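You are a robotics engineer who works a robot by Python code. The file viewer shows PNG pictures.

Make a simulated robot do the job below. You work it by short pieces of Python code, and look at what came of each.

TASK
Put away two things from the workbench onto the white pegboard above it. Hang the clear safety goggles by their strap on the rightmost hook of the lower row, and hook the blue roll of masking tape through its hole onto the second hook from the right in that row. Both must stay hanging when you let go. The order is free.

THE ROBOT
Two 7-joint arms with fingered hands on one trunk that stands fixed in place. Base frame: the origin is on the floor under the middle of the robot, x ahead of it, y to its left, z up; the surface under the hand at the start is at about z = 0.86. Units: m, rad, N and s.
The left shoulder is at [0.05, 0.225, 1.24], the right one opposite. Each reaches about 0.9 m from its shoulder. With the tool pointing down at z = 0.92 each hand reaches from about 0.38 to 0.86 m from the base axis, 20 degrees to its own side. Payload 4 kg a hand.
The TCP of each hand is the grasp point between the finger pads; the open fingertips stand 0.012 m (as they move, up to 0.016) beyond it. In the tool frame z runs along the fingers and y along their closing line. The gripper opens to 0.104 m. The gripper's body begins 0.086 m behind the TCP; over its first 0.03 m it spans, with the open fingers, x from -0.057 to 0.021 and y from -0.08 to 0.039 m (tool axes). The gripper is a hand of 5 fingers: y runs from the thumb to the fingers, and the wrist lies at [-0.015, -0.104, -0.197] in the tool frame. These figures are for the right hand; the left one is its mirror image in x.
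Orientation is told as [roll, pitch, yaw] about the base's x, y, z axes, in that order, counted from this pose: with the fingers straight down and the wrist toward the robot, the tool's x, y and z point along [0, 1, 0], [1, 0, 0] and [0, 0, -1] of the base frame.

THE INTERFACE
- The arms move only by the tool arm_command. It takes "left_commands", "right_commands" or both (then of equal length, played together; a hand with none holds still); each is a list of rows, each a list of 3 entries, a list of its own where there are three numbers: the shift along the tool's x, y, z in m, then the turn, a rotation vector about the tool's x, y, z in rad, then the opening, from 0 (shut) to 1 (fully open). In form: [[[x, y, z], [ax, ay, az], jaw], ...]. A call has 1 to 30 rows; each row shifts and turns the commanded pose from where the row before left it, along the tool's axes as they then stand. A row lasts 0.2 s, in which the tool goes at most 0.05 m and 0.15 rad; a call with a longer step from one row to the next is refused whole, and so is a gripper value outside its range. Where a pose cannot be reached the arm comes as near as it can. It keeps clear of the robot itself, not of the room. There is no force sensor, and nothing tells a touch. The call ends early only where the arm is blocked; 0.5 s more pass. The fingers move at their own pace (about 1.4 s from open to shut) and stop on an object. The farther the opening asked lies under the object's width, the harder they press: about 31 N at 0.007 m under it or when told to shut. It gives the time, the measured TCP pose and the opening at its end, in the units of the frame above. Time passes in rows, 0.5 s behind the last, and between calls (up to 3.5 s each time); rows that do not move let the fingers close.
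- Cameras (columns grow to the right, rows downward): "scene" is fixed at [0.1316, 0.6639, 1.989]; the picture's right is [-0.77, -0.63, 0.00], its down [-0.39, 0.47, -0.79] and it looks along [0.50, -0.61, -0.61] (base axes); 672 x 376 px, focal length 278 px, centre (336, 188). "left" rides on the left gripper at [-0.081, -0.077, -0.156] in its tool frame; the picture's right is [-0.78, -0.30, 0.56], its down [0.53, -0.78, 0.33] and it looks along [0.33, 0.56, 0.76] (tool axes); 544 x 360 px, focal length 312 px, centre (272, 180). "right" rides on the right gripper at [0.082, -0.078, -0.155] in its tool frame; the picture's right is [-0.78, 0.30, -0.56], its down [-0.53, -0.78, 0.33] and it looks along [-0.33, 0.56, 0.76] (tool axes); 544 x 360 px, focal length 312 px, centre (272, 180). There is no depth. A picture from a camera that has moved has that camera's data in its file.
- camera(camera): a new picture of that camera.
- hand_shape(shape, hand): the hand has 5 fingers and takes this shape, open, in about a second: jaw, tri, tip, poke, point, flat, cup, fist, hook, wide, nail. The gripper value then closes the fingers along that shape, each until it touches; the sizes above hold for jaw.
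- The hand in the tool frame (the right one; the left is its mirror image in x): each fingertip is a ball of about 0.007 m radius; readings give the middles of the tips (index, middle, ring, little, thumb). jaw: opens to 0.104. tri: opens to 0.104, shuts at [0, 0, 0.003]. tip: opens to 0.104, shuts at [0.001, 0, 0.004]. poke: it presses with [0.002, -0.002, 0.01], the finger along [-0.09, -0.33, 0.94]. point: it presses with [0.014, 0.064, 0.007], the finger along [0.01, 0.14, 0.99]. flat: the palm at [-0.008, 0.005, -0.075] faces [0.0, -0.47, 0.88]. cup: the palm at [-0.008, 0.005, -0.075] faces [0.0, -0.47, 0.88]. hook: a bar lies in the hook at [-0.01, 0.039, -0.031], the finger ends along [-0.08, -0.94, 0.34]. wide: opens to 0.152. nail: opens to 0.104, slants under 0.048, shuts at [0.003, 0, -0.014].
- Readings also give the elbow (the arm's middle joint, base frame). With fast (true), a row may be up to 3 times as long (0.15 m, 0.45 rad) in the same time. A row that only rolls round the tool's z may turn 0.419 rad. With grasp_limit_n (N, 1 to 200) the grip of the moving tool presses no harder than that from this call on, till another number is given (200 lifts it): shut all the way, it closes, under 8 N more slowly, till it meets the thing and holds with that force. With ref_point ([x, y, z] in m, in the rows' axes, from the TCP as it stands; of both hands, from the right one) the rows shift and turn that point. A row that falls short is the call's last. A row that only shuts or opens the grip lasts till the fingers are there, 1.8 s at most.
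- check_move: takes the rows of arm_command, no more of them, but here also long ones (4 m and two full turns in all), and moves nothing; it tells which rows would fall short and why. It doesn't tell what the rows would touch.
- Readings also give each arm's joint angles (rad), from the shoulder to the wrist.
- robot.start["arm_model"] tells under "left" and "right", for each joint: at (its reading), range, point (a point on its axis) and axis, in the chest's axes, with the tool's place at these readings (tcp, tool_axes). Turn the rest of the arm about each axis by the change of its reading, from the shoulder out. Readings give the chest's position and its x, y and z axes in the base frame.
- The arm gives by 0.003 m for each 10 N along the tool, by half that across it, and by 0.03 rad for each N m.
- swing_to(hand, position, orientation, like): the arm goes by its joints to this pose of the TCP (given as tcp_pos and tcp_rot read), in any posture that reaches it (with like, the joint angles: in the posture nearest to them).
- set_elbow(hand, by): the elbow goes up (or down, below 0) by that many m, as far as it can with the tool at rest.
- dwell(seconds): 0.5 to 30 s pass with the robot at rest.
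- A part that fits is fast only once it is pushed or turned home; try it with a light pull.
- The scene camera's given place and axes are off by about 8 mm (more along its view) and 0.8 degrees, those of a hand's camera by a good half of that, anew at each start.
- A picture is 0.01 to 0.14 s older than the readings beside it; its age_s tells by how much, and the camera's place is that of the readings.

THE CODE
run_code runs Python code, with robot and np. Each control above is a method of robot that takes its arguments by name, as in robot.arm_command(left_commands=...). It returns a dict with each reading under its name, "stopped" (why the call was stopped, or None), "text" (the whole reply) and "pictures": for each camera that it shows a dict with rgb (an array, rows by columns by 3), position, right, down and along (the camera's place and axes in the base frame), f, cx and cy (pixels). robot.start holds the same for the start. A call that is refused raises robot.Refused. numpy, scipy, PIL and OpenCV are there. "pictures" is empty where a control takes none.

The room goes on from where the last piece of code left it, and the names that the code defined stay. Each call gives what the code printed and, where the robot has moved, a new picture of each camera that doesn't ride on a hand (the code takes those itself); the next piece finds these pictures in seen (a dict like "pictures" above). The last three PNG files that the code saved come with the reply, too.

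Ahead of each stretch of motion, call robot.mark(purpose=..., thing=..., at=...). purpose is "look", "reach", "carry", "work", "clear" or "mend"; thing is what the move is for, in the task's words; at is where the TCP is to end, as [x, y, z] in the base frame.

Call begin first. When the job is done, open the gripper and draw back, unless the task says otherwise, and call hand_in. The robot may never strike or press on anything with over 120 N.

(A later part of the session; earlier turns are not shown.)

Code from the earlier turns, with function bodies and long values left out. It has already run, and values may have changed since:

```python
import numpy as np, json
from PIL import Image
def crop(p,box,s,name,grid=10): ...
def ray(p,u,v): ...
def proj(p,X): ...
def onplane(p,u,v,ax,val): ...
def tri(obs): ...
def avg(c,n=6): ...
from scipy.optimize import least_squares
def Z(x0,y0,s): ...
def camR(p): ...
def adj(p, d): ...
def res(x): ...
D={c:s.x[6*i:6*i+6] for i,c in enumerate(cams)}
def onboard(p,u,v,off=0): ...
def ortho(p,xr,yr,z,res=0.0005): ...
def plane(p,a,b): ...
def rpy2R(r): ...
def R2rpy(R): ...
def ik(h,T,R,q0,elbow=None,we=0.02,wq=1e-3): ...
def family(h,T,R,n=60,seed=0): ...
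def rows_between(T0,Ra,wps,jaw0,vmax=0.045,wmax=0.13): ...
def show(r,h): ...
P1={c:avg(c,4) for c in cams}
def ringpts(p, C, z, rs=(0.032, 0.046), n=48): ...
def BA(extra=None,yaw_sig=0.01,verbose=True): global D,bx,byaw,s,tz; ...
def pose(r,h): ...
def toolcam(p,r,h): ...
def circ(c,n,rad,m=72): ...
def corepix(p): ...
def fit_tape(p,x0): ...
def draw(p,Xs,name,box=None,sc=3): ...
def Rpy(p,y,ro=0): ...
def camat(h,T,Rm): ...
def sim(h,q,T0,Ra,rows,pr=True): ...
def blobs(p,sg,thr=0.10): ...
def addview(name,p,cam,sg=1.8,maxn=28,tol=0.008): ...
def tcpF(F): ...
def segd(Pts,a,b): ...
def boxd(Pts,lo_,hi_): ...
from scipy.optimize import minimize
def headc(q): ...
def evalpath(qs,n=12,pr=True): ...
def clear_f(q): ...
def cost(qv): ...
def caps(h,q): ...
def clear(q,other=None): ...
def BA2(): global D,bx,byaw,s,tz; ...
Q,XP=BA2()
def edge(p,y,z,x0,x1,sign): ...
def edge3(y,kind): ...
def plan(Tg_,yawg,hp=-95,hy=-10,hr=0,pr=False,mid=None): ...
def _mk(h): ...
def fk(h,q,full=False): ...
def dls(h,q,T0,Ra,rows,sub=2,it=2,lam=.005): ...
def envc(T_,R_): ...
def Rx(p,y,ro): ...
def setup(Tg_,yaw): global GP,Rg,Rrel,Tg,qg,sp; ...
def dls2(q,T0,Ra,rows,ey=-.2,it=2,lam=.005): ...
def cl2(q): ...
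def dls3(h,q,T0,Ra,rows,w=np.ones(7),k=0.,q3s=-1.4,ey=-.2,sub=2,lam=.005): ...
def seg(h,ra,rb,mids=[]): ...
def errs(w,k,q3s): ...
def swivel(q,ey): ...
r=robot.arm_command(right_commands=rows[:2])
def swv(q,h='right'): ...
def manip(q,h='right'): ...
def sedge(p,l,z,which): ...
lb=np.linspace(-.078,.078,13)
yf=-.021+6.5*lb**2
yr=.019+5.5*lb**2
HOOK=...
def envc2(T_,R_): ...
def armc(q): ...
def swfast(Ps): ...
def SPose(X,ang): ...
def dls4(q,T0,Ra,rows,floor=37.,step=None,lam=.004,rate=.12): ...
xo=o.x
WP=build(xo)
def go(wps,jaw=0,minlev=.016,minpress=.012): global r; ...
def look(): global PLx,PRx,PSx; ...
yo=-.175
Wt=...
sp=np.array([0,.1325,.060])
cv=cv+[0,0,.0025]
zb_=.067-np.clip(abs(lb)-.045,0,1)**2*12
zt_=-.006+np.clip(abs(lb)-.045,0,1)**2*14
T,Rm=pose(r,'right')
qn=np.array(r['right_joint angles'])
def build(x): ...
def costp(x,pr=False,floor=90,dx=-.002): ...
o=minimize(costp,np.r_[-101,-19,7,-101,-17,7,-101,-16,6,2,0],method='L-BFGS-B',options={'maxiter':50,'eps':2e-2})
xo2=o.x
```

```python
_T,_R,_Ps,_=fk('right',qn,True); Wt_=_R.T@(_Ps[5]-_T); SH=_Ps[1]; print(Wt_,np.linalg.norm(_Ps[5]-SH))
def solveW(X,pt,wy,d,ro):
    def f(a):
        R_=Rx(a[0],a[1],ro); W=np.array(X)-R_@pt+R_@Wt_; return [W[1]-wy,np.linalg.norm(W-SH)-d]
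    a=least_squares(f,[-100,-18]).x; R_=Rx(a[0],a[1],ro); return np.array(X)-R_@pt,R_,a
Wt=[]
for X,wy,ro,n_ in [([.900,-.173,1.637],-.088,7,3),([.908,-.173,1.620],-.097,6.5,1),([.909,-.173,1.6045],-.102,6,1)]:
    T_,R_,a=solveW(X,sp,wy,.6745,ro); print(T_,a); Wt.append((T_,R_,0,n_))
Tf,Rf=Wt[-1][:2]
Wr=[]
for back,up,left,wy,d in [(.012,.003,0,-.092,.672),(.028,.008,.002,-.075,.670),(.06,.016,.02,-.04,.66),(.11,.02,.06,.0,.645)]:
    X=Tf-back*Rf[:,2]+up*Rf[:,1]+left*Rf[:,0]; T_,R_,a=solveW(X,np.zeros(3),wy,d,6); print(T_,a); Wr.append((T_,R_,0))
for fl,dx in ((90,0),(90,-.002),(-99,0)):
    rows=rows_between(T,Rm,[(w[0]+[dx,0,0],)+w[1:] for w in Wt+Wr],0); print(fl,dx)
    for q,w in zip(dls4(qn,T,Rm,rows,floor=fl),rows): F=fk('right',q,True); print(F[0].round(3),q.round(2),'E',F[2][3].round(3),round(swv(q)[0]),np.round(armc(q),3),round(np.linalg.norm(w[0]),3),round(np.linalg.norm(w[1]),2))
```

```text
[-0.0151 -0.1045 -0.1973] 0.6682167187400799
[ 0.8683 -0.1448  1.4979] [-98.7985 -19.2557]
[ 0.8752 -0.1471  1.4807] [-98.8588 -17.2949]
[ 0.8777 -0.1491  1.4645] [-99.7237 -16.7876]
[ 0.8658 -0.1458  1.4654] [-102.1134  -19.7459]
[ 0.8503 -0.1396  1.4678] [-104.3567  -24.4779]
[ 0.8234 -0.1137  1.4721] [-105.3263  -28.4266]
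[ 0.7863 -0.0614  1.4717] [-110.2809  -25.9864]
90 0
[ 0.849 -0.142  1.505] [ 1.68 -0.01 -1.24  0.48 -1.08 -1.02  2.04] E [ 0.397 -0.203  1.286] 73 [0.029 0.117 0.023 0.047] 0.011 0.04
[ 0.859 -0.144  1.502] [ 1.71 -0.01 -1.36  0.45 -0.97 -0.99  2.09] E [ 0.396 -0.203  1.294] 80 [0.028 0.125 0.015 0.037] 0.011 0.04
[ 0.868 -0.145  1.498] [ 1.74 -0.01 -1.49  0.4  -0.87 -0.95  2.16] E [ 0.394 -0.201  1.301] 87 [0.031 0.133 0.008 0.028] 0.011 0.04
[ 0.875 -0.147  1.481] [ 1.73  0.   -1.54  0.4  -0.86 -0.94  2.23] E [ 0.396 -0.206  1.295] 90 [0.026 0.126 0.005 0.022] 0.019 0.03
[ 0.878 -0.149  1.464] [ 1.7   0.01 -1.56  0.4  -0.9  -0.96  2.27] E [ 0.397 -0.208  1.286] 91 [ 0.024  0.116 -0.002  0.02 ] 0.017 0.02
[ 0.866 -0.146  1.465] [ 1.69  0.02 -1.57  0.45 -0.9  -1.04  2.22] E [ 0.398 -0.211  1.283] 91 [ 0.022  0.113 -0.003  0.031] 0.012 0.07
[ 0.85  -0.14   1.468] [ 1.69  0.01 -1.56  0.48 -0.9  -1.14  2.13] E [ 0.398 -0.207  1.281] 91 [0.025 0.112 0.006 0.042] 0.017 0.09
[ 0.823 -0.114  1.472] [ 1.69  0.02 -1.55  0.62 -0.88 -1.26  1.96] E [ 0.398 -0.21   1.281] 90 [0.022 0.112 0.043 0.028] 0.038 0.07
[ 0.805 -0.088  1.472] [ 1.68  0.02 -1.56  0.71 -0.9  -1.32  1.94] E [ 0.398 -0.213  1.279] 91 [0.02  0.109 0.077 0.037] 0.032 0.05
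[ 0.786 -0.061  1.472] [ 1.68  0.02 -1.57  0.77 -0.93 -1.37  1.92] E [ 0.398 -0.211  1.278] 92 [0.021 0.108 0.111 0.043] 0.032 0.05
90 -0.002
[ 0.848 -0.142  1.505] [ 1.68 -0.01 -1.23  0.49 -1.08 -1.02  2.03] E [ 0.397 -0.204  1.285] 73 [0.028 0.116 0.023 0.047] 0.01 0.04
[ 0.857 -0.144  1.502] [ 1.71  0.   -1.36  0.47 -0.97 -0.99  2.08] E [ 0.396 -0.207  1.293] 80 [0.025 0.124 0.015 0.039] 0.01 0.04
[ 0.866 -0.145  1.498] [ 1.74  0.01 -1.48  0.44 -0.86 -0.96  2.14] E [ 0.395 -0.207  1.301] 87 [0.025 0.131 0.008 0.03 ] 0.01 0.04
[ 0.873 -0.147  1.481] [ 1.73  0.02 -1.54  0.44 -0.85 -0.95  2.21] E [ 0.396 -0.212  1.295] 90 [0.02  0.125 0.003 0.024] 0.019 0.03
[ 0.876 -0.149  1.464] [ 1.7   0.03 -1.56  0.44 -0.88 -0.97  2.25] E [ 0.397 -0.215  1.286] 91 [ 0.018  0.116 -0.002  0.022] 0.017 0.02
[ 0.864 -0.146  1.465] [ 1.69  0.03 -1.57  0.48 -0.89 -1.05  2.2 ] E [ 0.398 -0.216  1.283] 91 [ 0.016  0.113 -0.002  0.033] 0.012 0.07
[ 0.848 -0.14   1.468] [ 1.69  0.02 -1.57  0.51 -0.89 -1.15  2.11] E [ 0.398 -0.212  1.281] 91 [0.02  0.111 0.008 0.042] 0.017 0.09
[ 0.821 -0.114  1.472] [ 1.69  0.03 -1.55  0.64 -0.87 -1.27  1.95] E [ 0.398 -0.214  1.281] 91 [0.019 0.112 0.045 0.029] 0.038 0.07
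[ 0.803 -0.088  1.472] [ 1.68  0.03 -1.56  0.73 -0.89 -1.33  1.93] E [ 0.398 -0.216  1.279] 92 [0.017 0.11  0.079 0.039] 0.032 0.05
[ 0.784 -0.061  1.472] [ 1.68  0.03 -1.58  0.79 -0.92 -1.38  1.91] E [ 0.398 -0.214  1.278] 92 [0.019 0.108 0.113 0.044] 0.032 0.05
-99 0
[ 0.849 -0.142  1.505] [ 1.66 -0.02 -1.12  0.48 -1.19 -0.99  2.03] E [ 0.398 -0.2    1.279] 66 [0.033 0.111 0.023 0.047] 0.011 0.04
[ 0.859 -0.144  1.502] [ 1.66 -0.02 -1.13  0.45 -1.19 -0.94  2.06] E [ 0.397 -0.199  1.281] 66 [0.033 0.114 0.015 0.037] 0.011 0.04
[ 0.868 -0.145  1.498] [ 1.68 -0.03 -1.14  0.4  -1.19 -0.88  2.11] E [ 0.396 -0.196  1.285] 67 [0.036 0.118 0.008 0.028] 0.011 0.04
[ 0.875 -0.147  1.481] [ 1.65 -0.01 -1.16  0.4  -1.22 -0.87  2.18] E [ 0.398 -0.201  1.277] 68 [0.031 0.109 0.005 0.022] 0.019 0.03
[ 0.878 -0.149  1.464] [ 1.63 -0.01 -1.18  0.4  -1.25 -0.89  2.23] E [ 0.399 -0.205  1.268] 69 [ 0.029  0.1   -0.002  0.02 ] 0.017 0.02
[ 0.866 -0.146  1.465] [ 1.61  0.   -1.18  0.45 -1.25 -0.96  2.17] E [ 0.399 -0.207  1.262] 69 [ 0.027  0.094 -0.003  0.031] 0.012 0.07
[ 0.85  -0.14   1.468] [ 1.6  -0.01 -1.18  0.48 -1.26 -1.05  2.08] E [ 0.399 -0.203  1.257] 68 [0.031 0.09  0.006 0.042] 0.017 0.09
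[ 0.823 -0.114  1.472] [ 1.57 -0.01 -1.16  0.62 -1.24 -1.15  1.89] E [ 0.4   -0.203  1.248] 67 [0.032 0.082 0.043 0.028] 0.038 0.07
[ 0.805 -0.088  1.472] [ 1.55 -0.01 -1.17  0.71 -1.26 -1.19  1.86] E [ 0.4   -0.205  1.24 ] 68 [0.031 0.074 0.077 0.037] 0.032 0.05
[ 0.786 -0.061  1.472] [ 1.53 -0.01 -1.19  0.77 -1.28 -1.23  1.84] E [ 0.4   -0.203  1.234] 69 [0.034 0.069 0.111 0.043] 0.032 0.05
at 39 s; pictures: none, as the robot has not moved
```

```python
Wt=[]
for X,wy,ro,n_ in [([.900,-.173,1.638],-.086,7,3),([.908,-.173,1.620],-.095,6.5,1),([.909,-.173,1.6045],-.100,6,1)]:
    T_,R_,a=solveW(X,sp,wy,.675,ro); Wt.append((T_,R_,0,n_))
robot.mark(purpose="carry",thing="clear safety goggles",at=list(map(float,Wt[-1][0])))
ok=go(Wt)
if ok: look(); rr10=r
```

```text
-99 pred min [ 0.031  0.101 -0.002  0.02 ] end [ 1.63 -0.01 -1.18  0.39 -1.24 -0.89  2.22] 68.6
90 pred min [ 0.027  0.117 -0.002  0.02 ] end [ 1.7   0.   -1.56  0.39 -0.89 -0.96  2.27] 90.9
None 41.0 pos [0.8761, -0.1498, 1.4699] rot [2.599, -1.37, -2.888] w 0.0377
 q [1.658, -0.023, -1.265, 0.353, -1.18, -0.897, 2.25] elbow [0.3974, -0.1983, 1.2759]
 tips [[0.0092, 0.0284, 0.0038], [-0.0083, 0.0282, 0.0053], [-0.0254, -0.0052, -0.0659], [-0.0373, -0.0055, -0.0711], [-0.0004, -0.0254, 0.0023]]
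swivel 73.6 [0.035 0.109 0.    0.02 ]
right noise 6.777414658770595
left noise 4.739462777118114
scene noise 0.3990126857480581
strap crown [ 0.907  -0.1738  1.61  ]
at 41 s; pictures: scene, a.png, b.png, c.png
```

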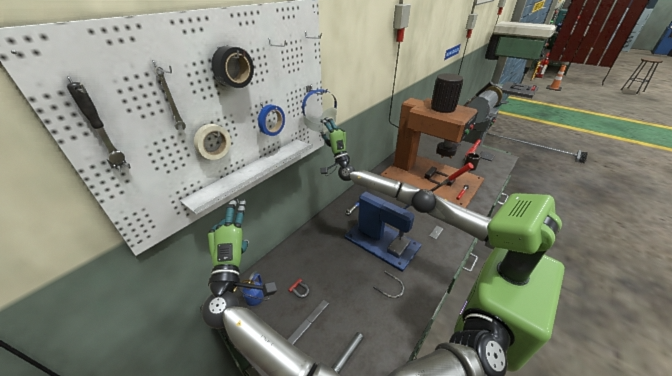

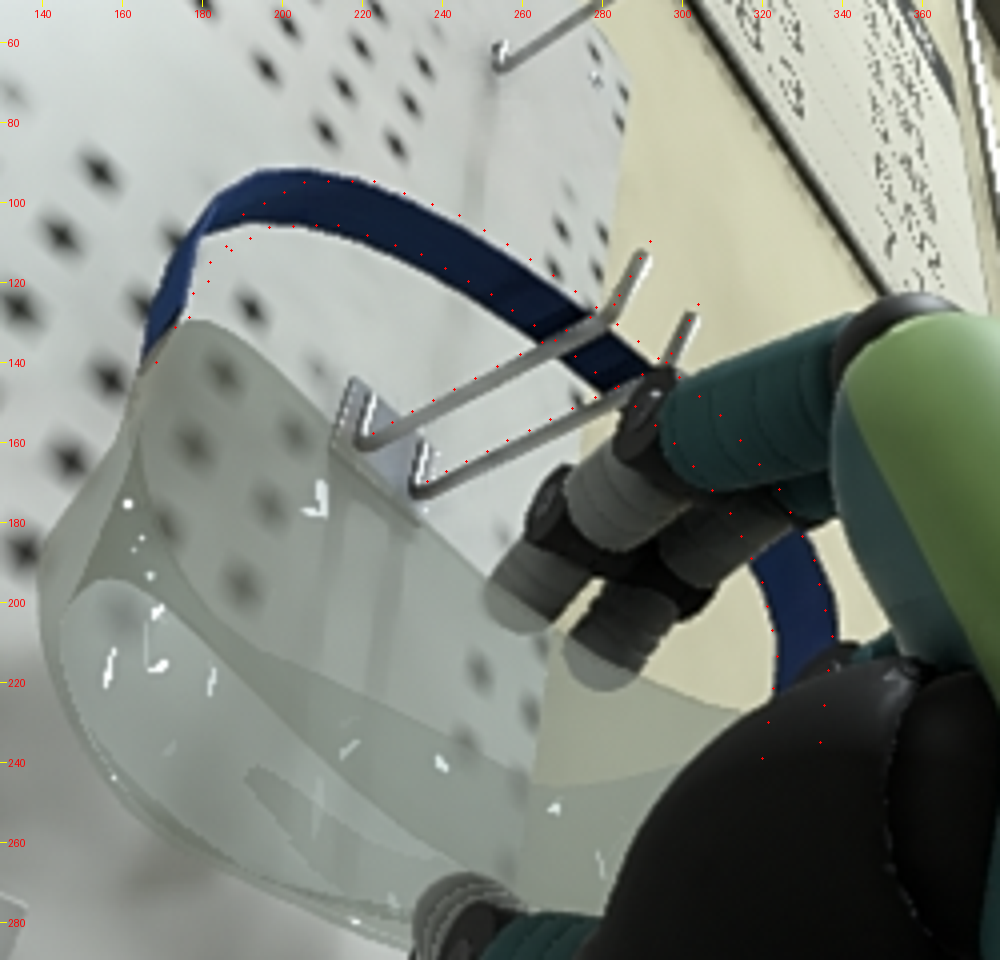

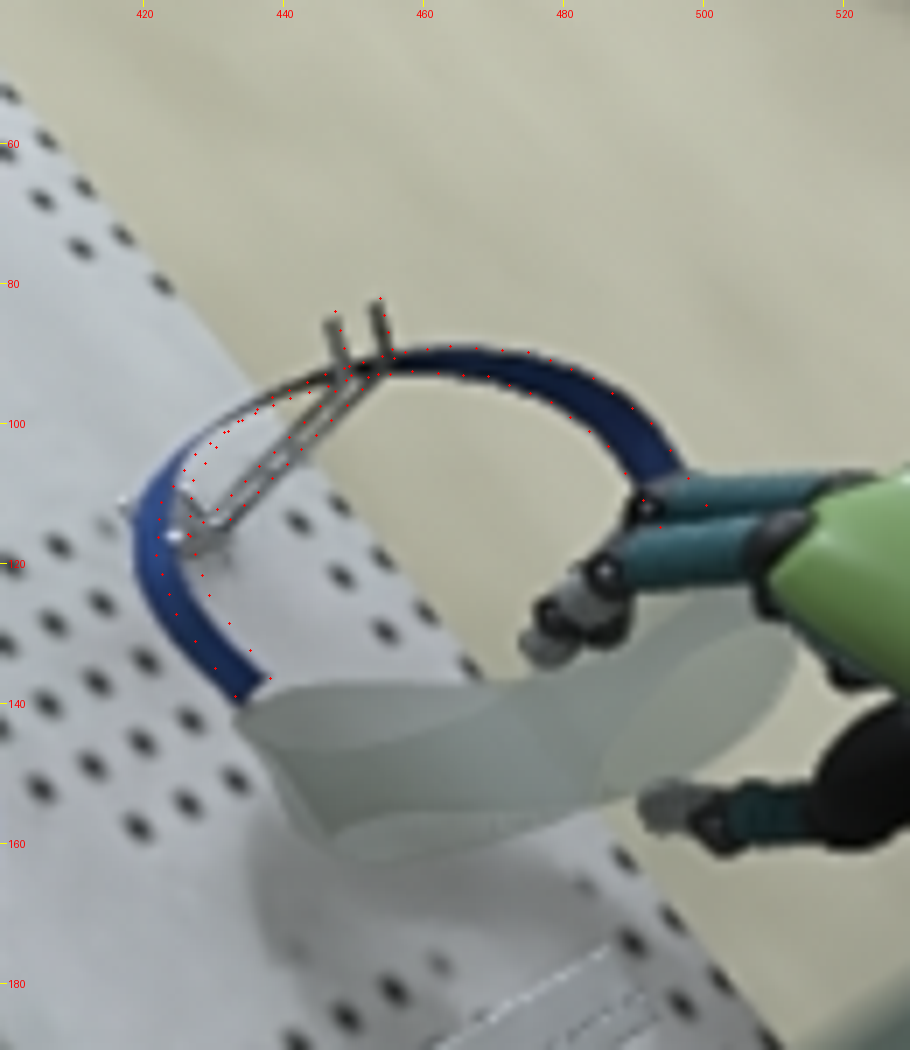

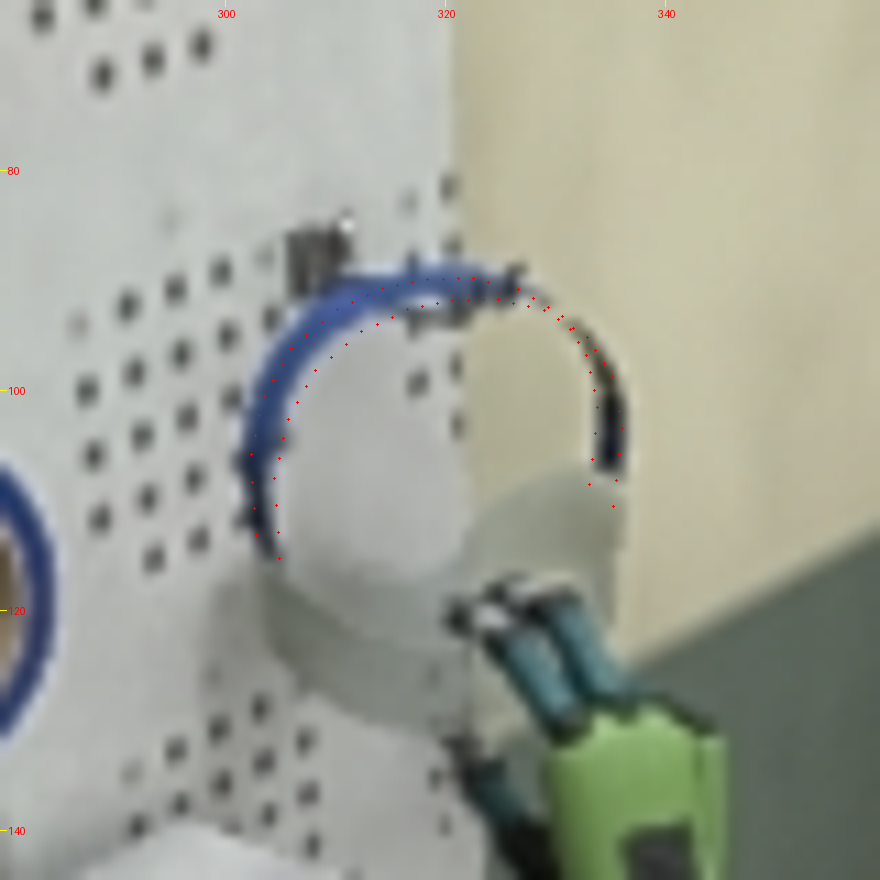

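```python
T,Rm=pose(r,'right'); qn=np.array(r['right_joint angles'])
Wr=[]
for back,up,left,wy,d,j,n_ in [(.012,.002,0,-.088,.674,.72,1),(.030,.006,.002,-.068,.672,.72,1),(.06,.012,.02,-.03,.664,.8,1),(.115,.02,.075,.035,.652,1.0,3)]:
    X=T-back*Rm[:,2]+up*Rm[:,1]+left*Rm[:,0]; T_,R_,a=solveW(X,np.zeros(3),wy,d,6); print(T_,a); Wr.append((T_,R_,j,n_))
rowsR=rows_between(T,Rm,Wr,.72)
mn=9
for fl,dx in ((90,0),(90,-.002),(-99,0)):
    C=np.array([armc(q)[:2] for q in dls4(qn,T+[dx,0,0],Rm,rowsR,floor=fl)]); print(fl,dx,C[:,0].round(3),C[:,1].min()); mn=min(mn,C.min())
print([(round(np.linalg.norm(w[0]),3),round(np.linalg.norm(w[1]),2)) for w in rowsR])
rel=[[list(map(float,Rm.T@np.array([0,0,.0045]))),[0,0,0],0.0],[[0,0,0],[0,0,0],0.72]]
ck=robot.check_move(right_commands=rel+rowsR)['text']; print(ck)
if mn>.018 and 'every row is in reach' in ck:
    robot.mark(purpose="clear",thing="clear safety goggles",at=list(map(float,Wr[-1][0])))
    r=robot.arm_command(right_commands=rel+rowsR[:3]); show(r,'right'); q=np.array(r['right_joint angles']); print(swv(q)[0],np.round(armc(q)[:2],3))
    PRx=avg('right',1); PLx=avg('left',1)
    Image.fromarray(PRx['rgb']).resize((1088,720),Image.BICUBIC).save('a.png'); crop(PLx,(330,40,544,200),5,'b.png',20)
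```

```text
[ 0.8644 -0.1464  1.4698] [-102.3111  -21.4461]
[ 0.8472 -0.1395  1.4709] [-104.3438  -27.1004]
[ 0.8228 -0.1139  1.4735] [-103.8433  -31.7109]
[ 0.7845 -0.0458  1.4776] [-104.7056  -30.9479]
90 0 [0.031 0.035 0.035 0.038 0.043 0.05 ] 0.10755304913322726
90 -0.002 [0.025 0.029 0.031 0.035 0.04  0.048] 0.10523488461826115
-99 0 [0.033 0.038 0.042 0.045 0.052 0.06 ] 0.09292795916425746
[(np.float64(0.012), np.float64(0.09)), (np.float64(0.019), np.float64(0.1)), (np.float64(0.035), np.float64(0.08)), (np.float64(0.026), np.float64(0.01)), (np.float64(0.026), np.float64(0.01)), (np.float64(0.026), np.float64(0.01))]
every row is in reach
right fingertips at the last pose, as now bent (base frame): [[0.788, -0.036, 1.507], [0.78, -0.052, 1.505], [0.722, -0.031, 1.454], [0.712, -0.039, 1.451], [0.797, -0.045, 1.454]]
None 43.6 pos [0.8242, -0.1113, 1.4715] rot [2.718, -1.314, 3.024] w 0.0817
 q [1.655, -0.044, -1.389, 0.543, -0.983, -1.237, 1.885] elbow [0.3974, -0.1899, 1.2718]
 tips [[0.0095, 0.0469, 0.0046], [-0.0078, 0.049, 0.004], [-0.0246, -0.0069, -0.0555], [-0.0355, -0.008, -0.0619], [0.0008, -0.0497, 0.0025]]
81.33853319669603 [0.043 0.108]
right noise 0.0
left noise 0.0
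at 44 s; pictures: scene, a.png, b.png
```

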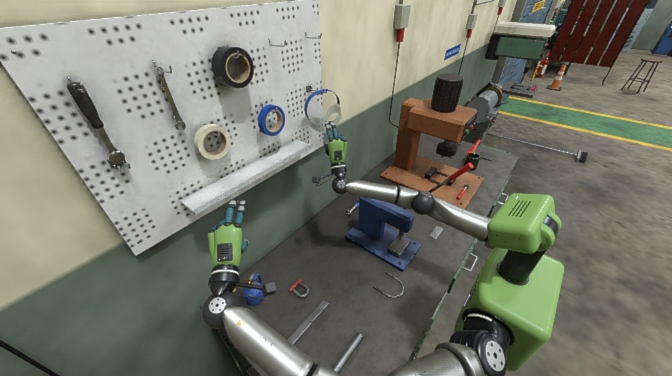

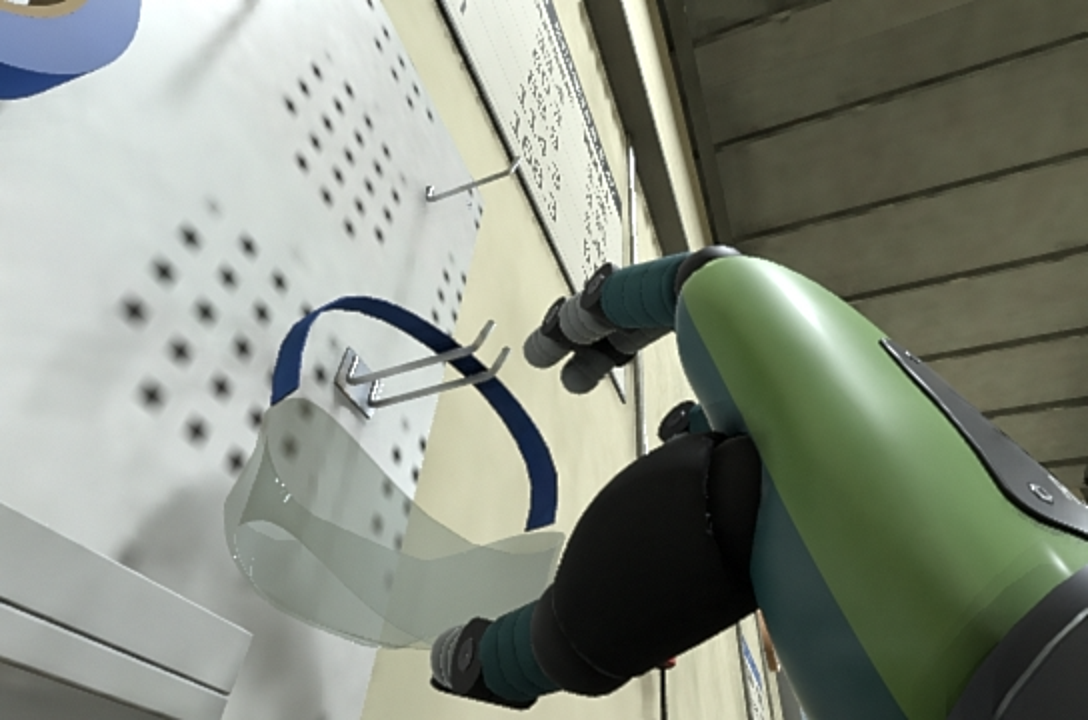

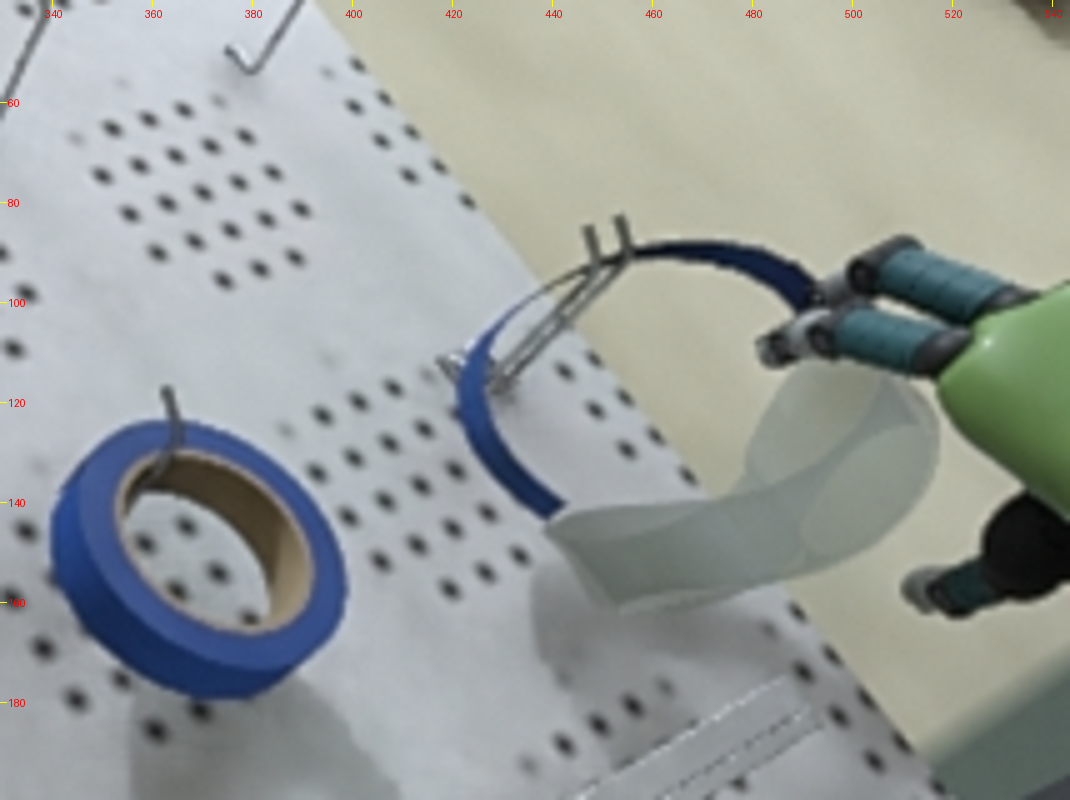

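```python
ok=go([Wr[-1]],jaw=.8)
F1=avg('left',3); r_=robot.dwell(seconds=2); F2=avg('left',3); FS=avg('scene',2); FR=avg('right',2)
a=crop(F1,(330,60,544,200),3,'a.png',20); b=crop(F2,(330,60,544,200),3,'a.png',20)
Image.fromarray(np.hstack([np.array(a),np.array(b)])).save('a.png')
Image.fromarray(np.vstack([P1['scene']['rgb'],FS['rgb']])).resize((1176,1316),Image.BICUBIC).save('b.png')
Image.fromarray(FR['rgb']).resize((1088,720),Image.BICUBIC).save('c.png')
```

```text
-99 pred min [0.043 0.106 0.064 0.033] end [ 1.65 -0.07 -1.38  0.71 -0.97 -1.34  1.74] 81.6
90 pred min [0.041 0.115 0.064 0.033] end [ 1.7  -0.07 -1.52  0.71 -0.84 -1.38  1.77] 90.3
None 48.6 pos [0.7871, -0.0442, 1.48] rot [2.776, -1.298, 2.981] w 0.0973
 q [1.667, -0.08, -1.428, 0.688, -0.93, -1.347, 1.751] elbow [0.3931, -0.1783, 1.2745]
 tips [[0.0087, 0.0588, 0.0031], [-0.0077, 0.0589, 0.0033], [-0.0246, -0.0069, -0.0555], [-0.0355, -0.008, -0.0619], [0.0006, -0.06, 0.0009]]
swivel 84.4 [0.055 0.115 0.11  0.032]
left noise 2.743101015965397
left noise 8.509209885391417
scene noise 0.40083718549476527
right noise 6.049549802559913
at 52 s; pictures: scene, a.png, b.png, c.png
```

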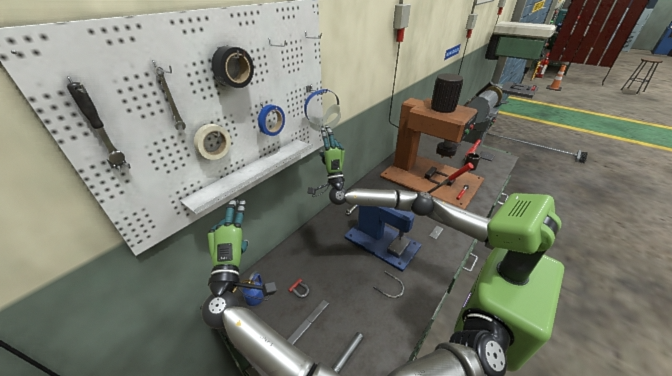

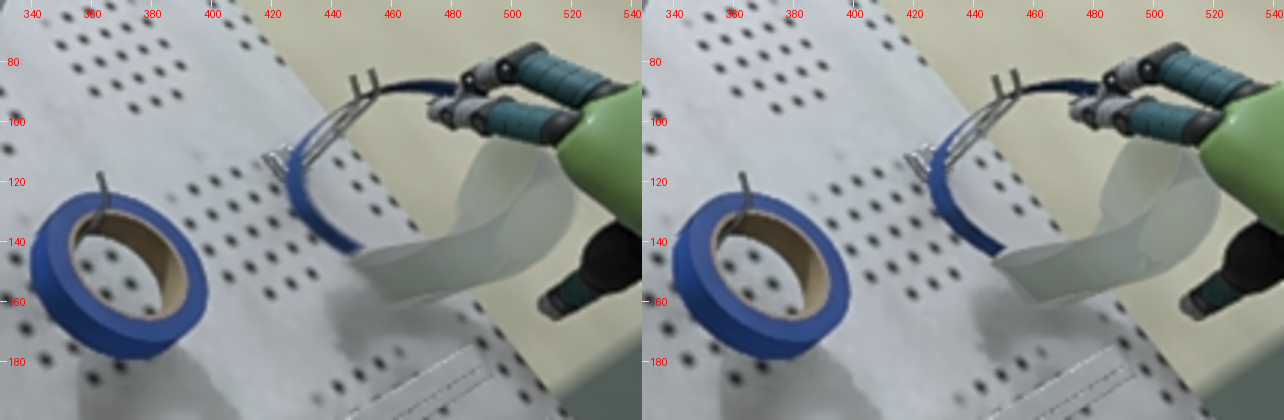

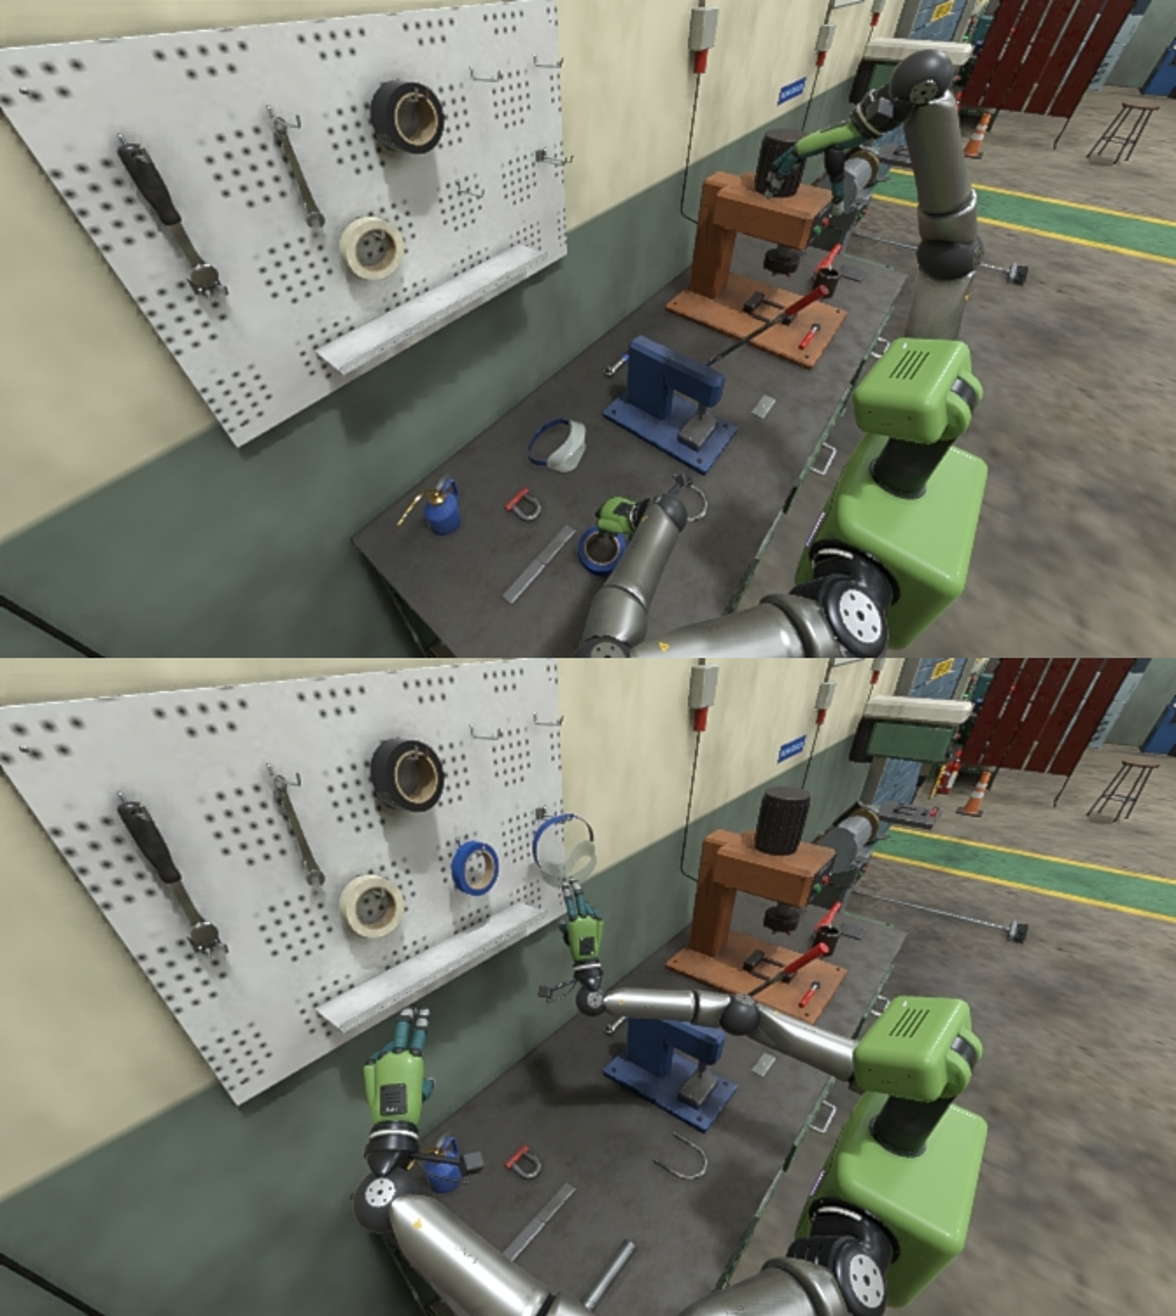

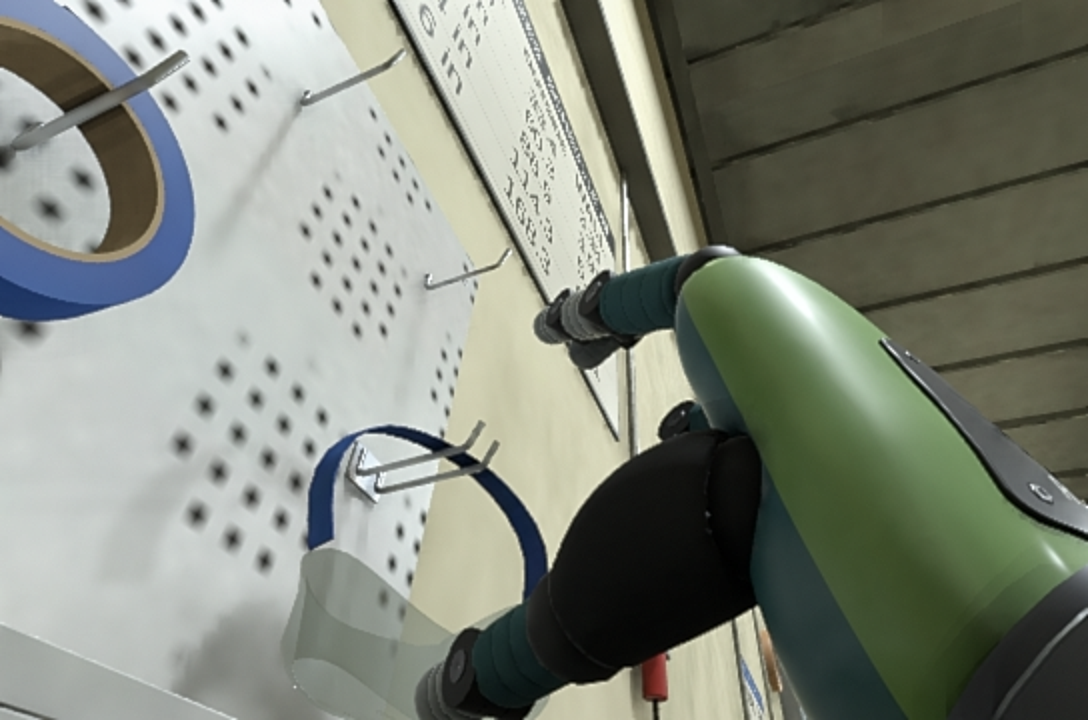

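```python
out=[]
for i in range(8):
    rr=robot.camera(camera='left'); im=rr['pictures']['left']['rgb'].astype(float)[105:150,415:455]
    m=(im[...,2]-im[...,0])/(im.sum(2)+20)>.12; v,u=np.nonzero(m); out.append((rr.get('time_s'),round(u.mean(),2),round(v.mean(),2),m.sum()))
print(out)
for F in (F1,F2):
    im=F['rgb'].astype(float)[105:150,415:455]; m=(im[...,2]-im[...,0])/(im.sum(2)+20)>.12; v,u=np.nonzero(m); print(u.mean(),v.mean())
```

```text
[(None, np.float64(18.53), np.float64(22.43), np.int64(243)), (None, np.float64(18.57), np.float64(22.55), np.int64(244)), (None, np.float64(18.58), np.float64(22.45), np.int64(246)), (None, np.float64(18.52), np.float64(22.51), np.int64(243)), (None, np.float64(18.56), np.float64(22.56), np.int64(244)), (None, np.float64(18.58), np.float64(22.46), np.int64(244)), (None, np.float64(18.5), np.float64(22.39), np.int64(245)), (None, np.float64(18.56), np.float64(22.54), np.int64(246))]
17.92608695652174 22.017391304347825
18.591836734693878 22.53469387755102
at 55 s; pictures: none, as the robot has not moved
```

Request:
hand_in()

```text
Handed in.
```

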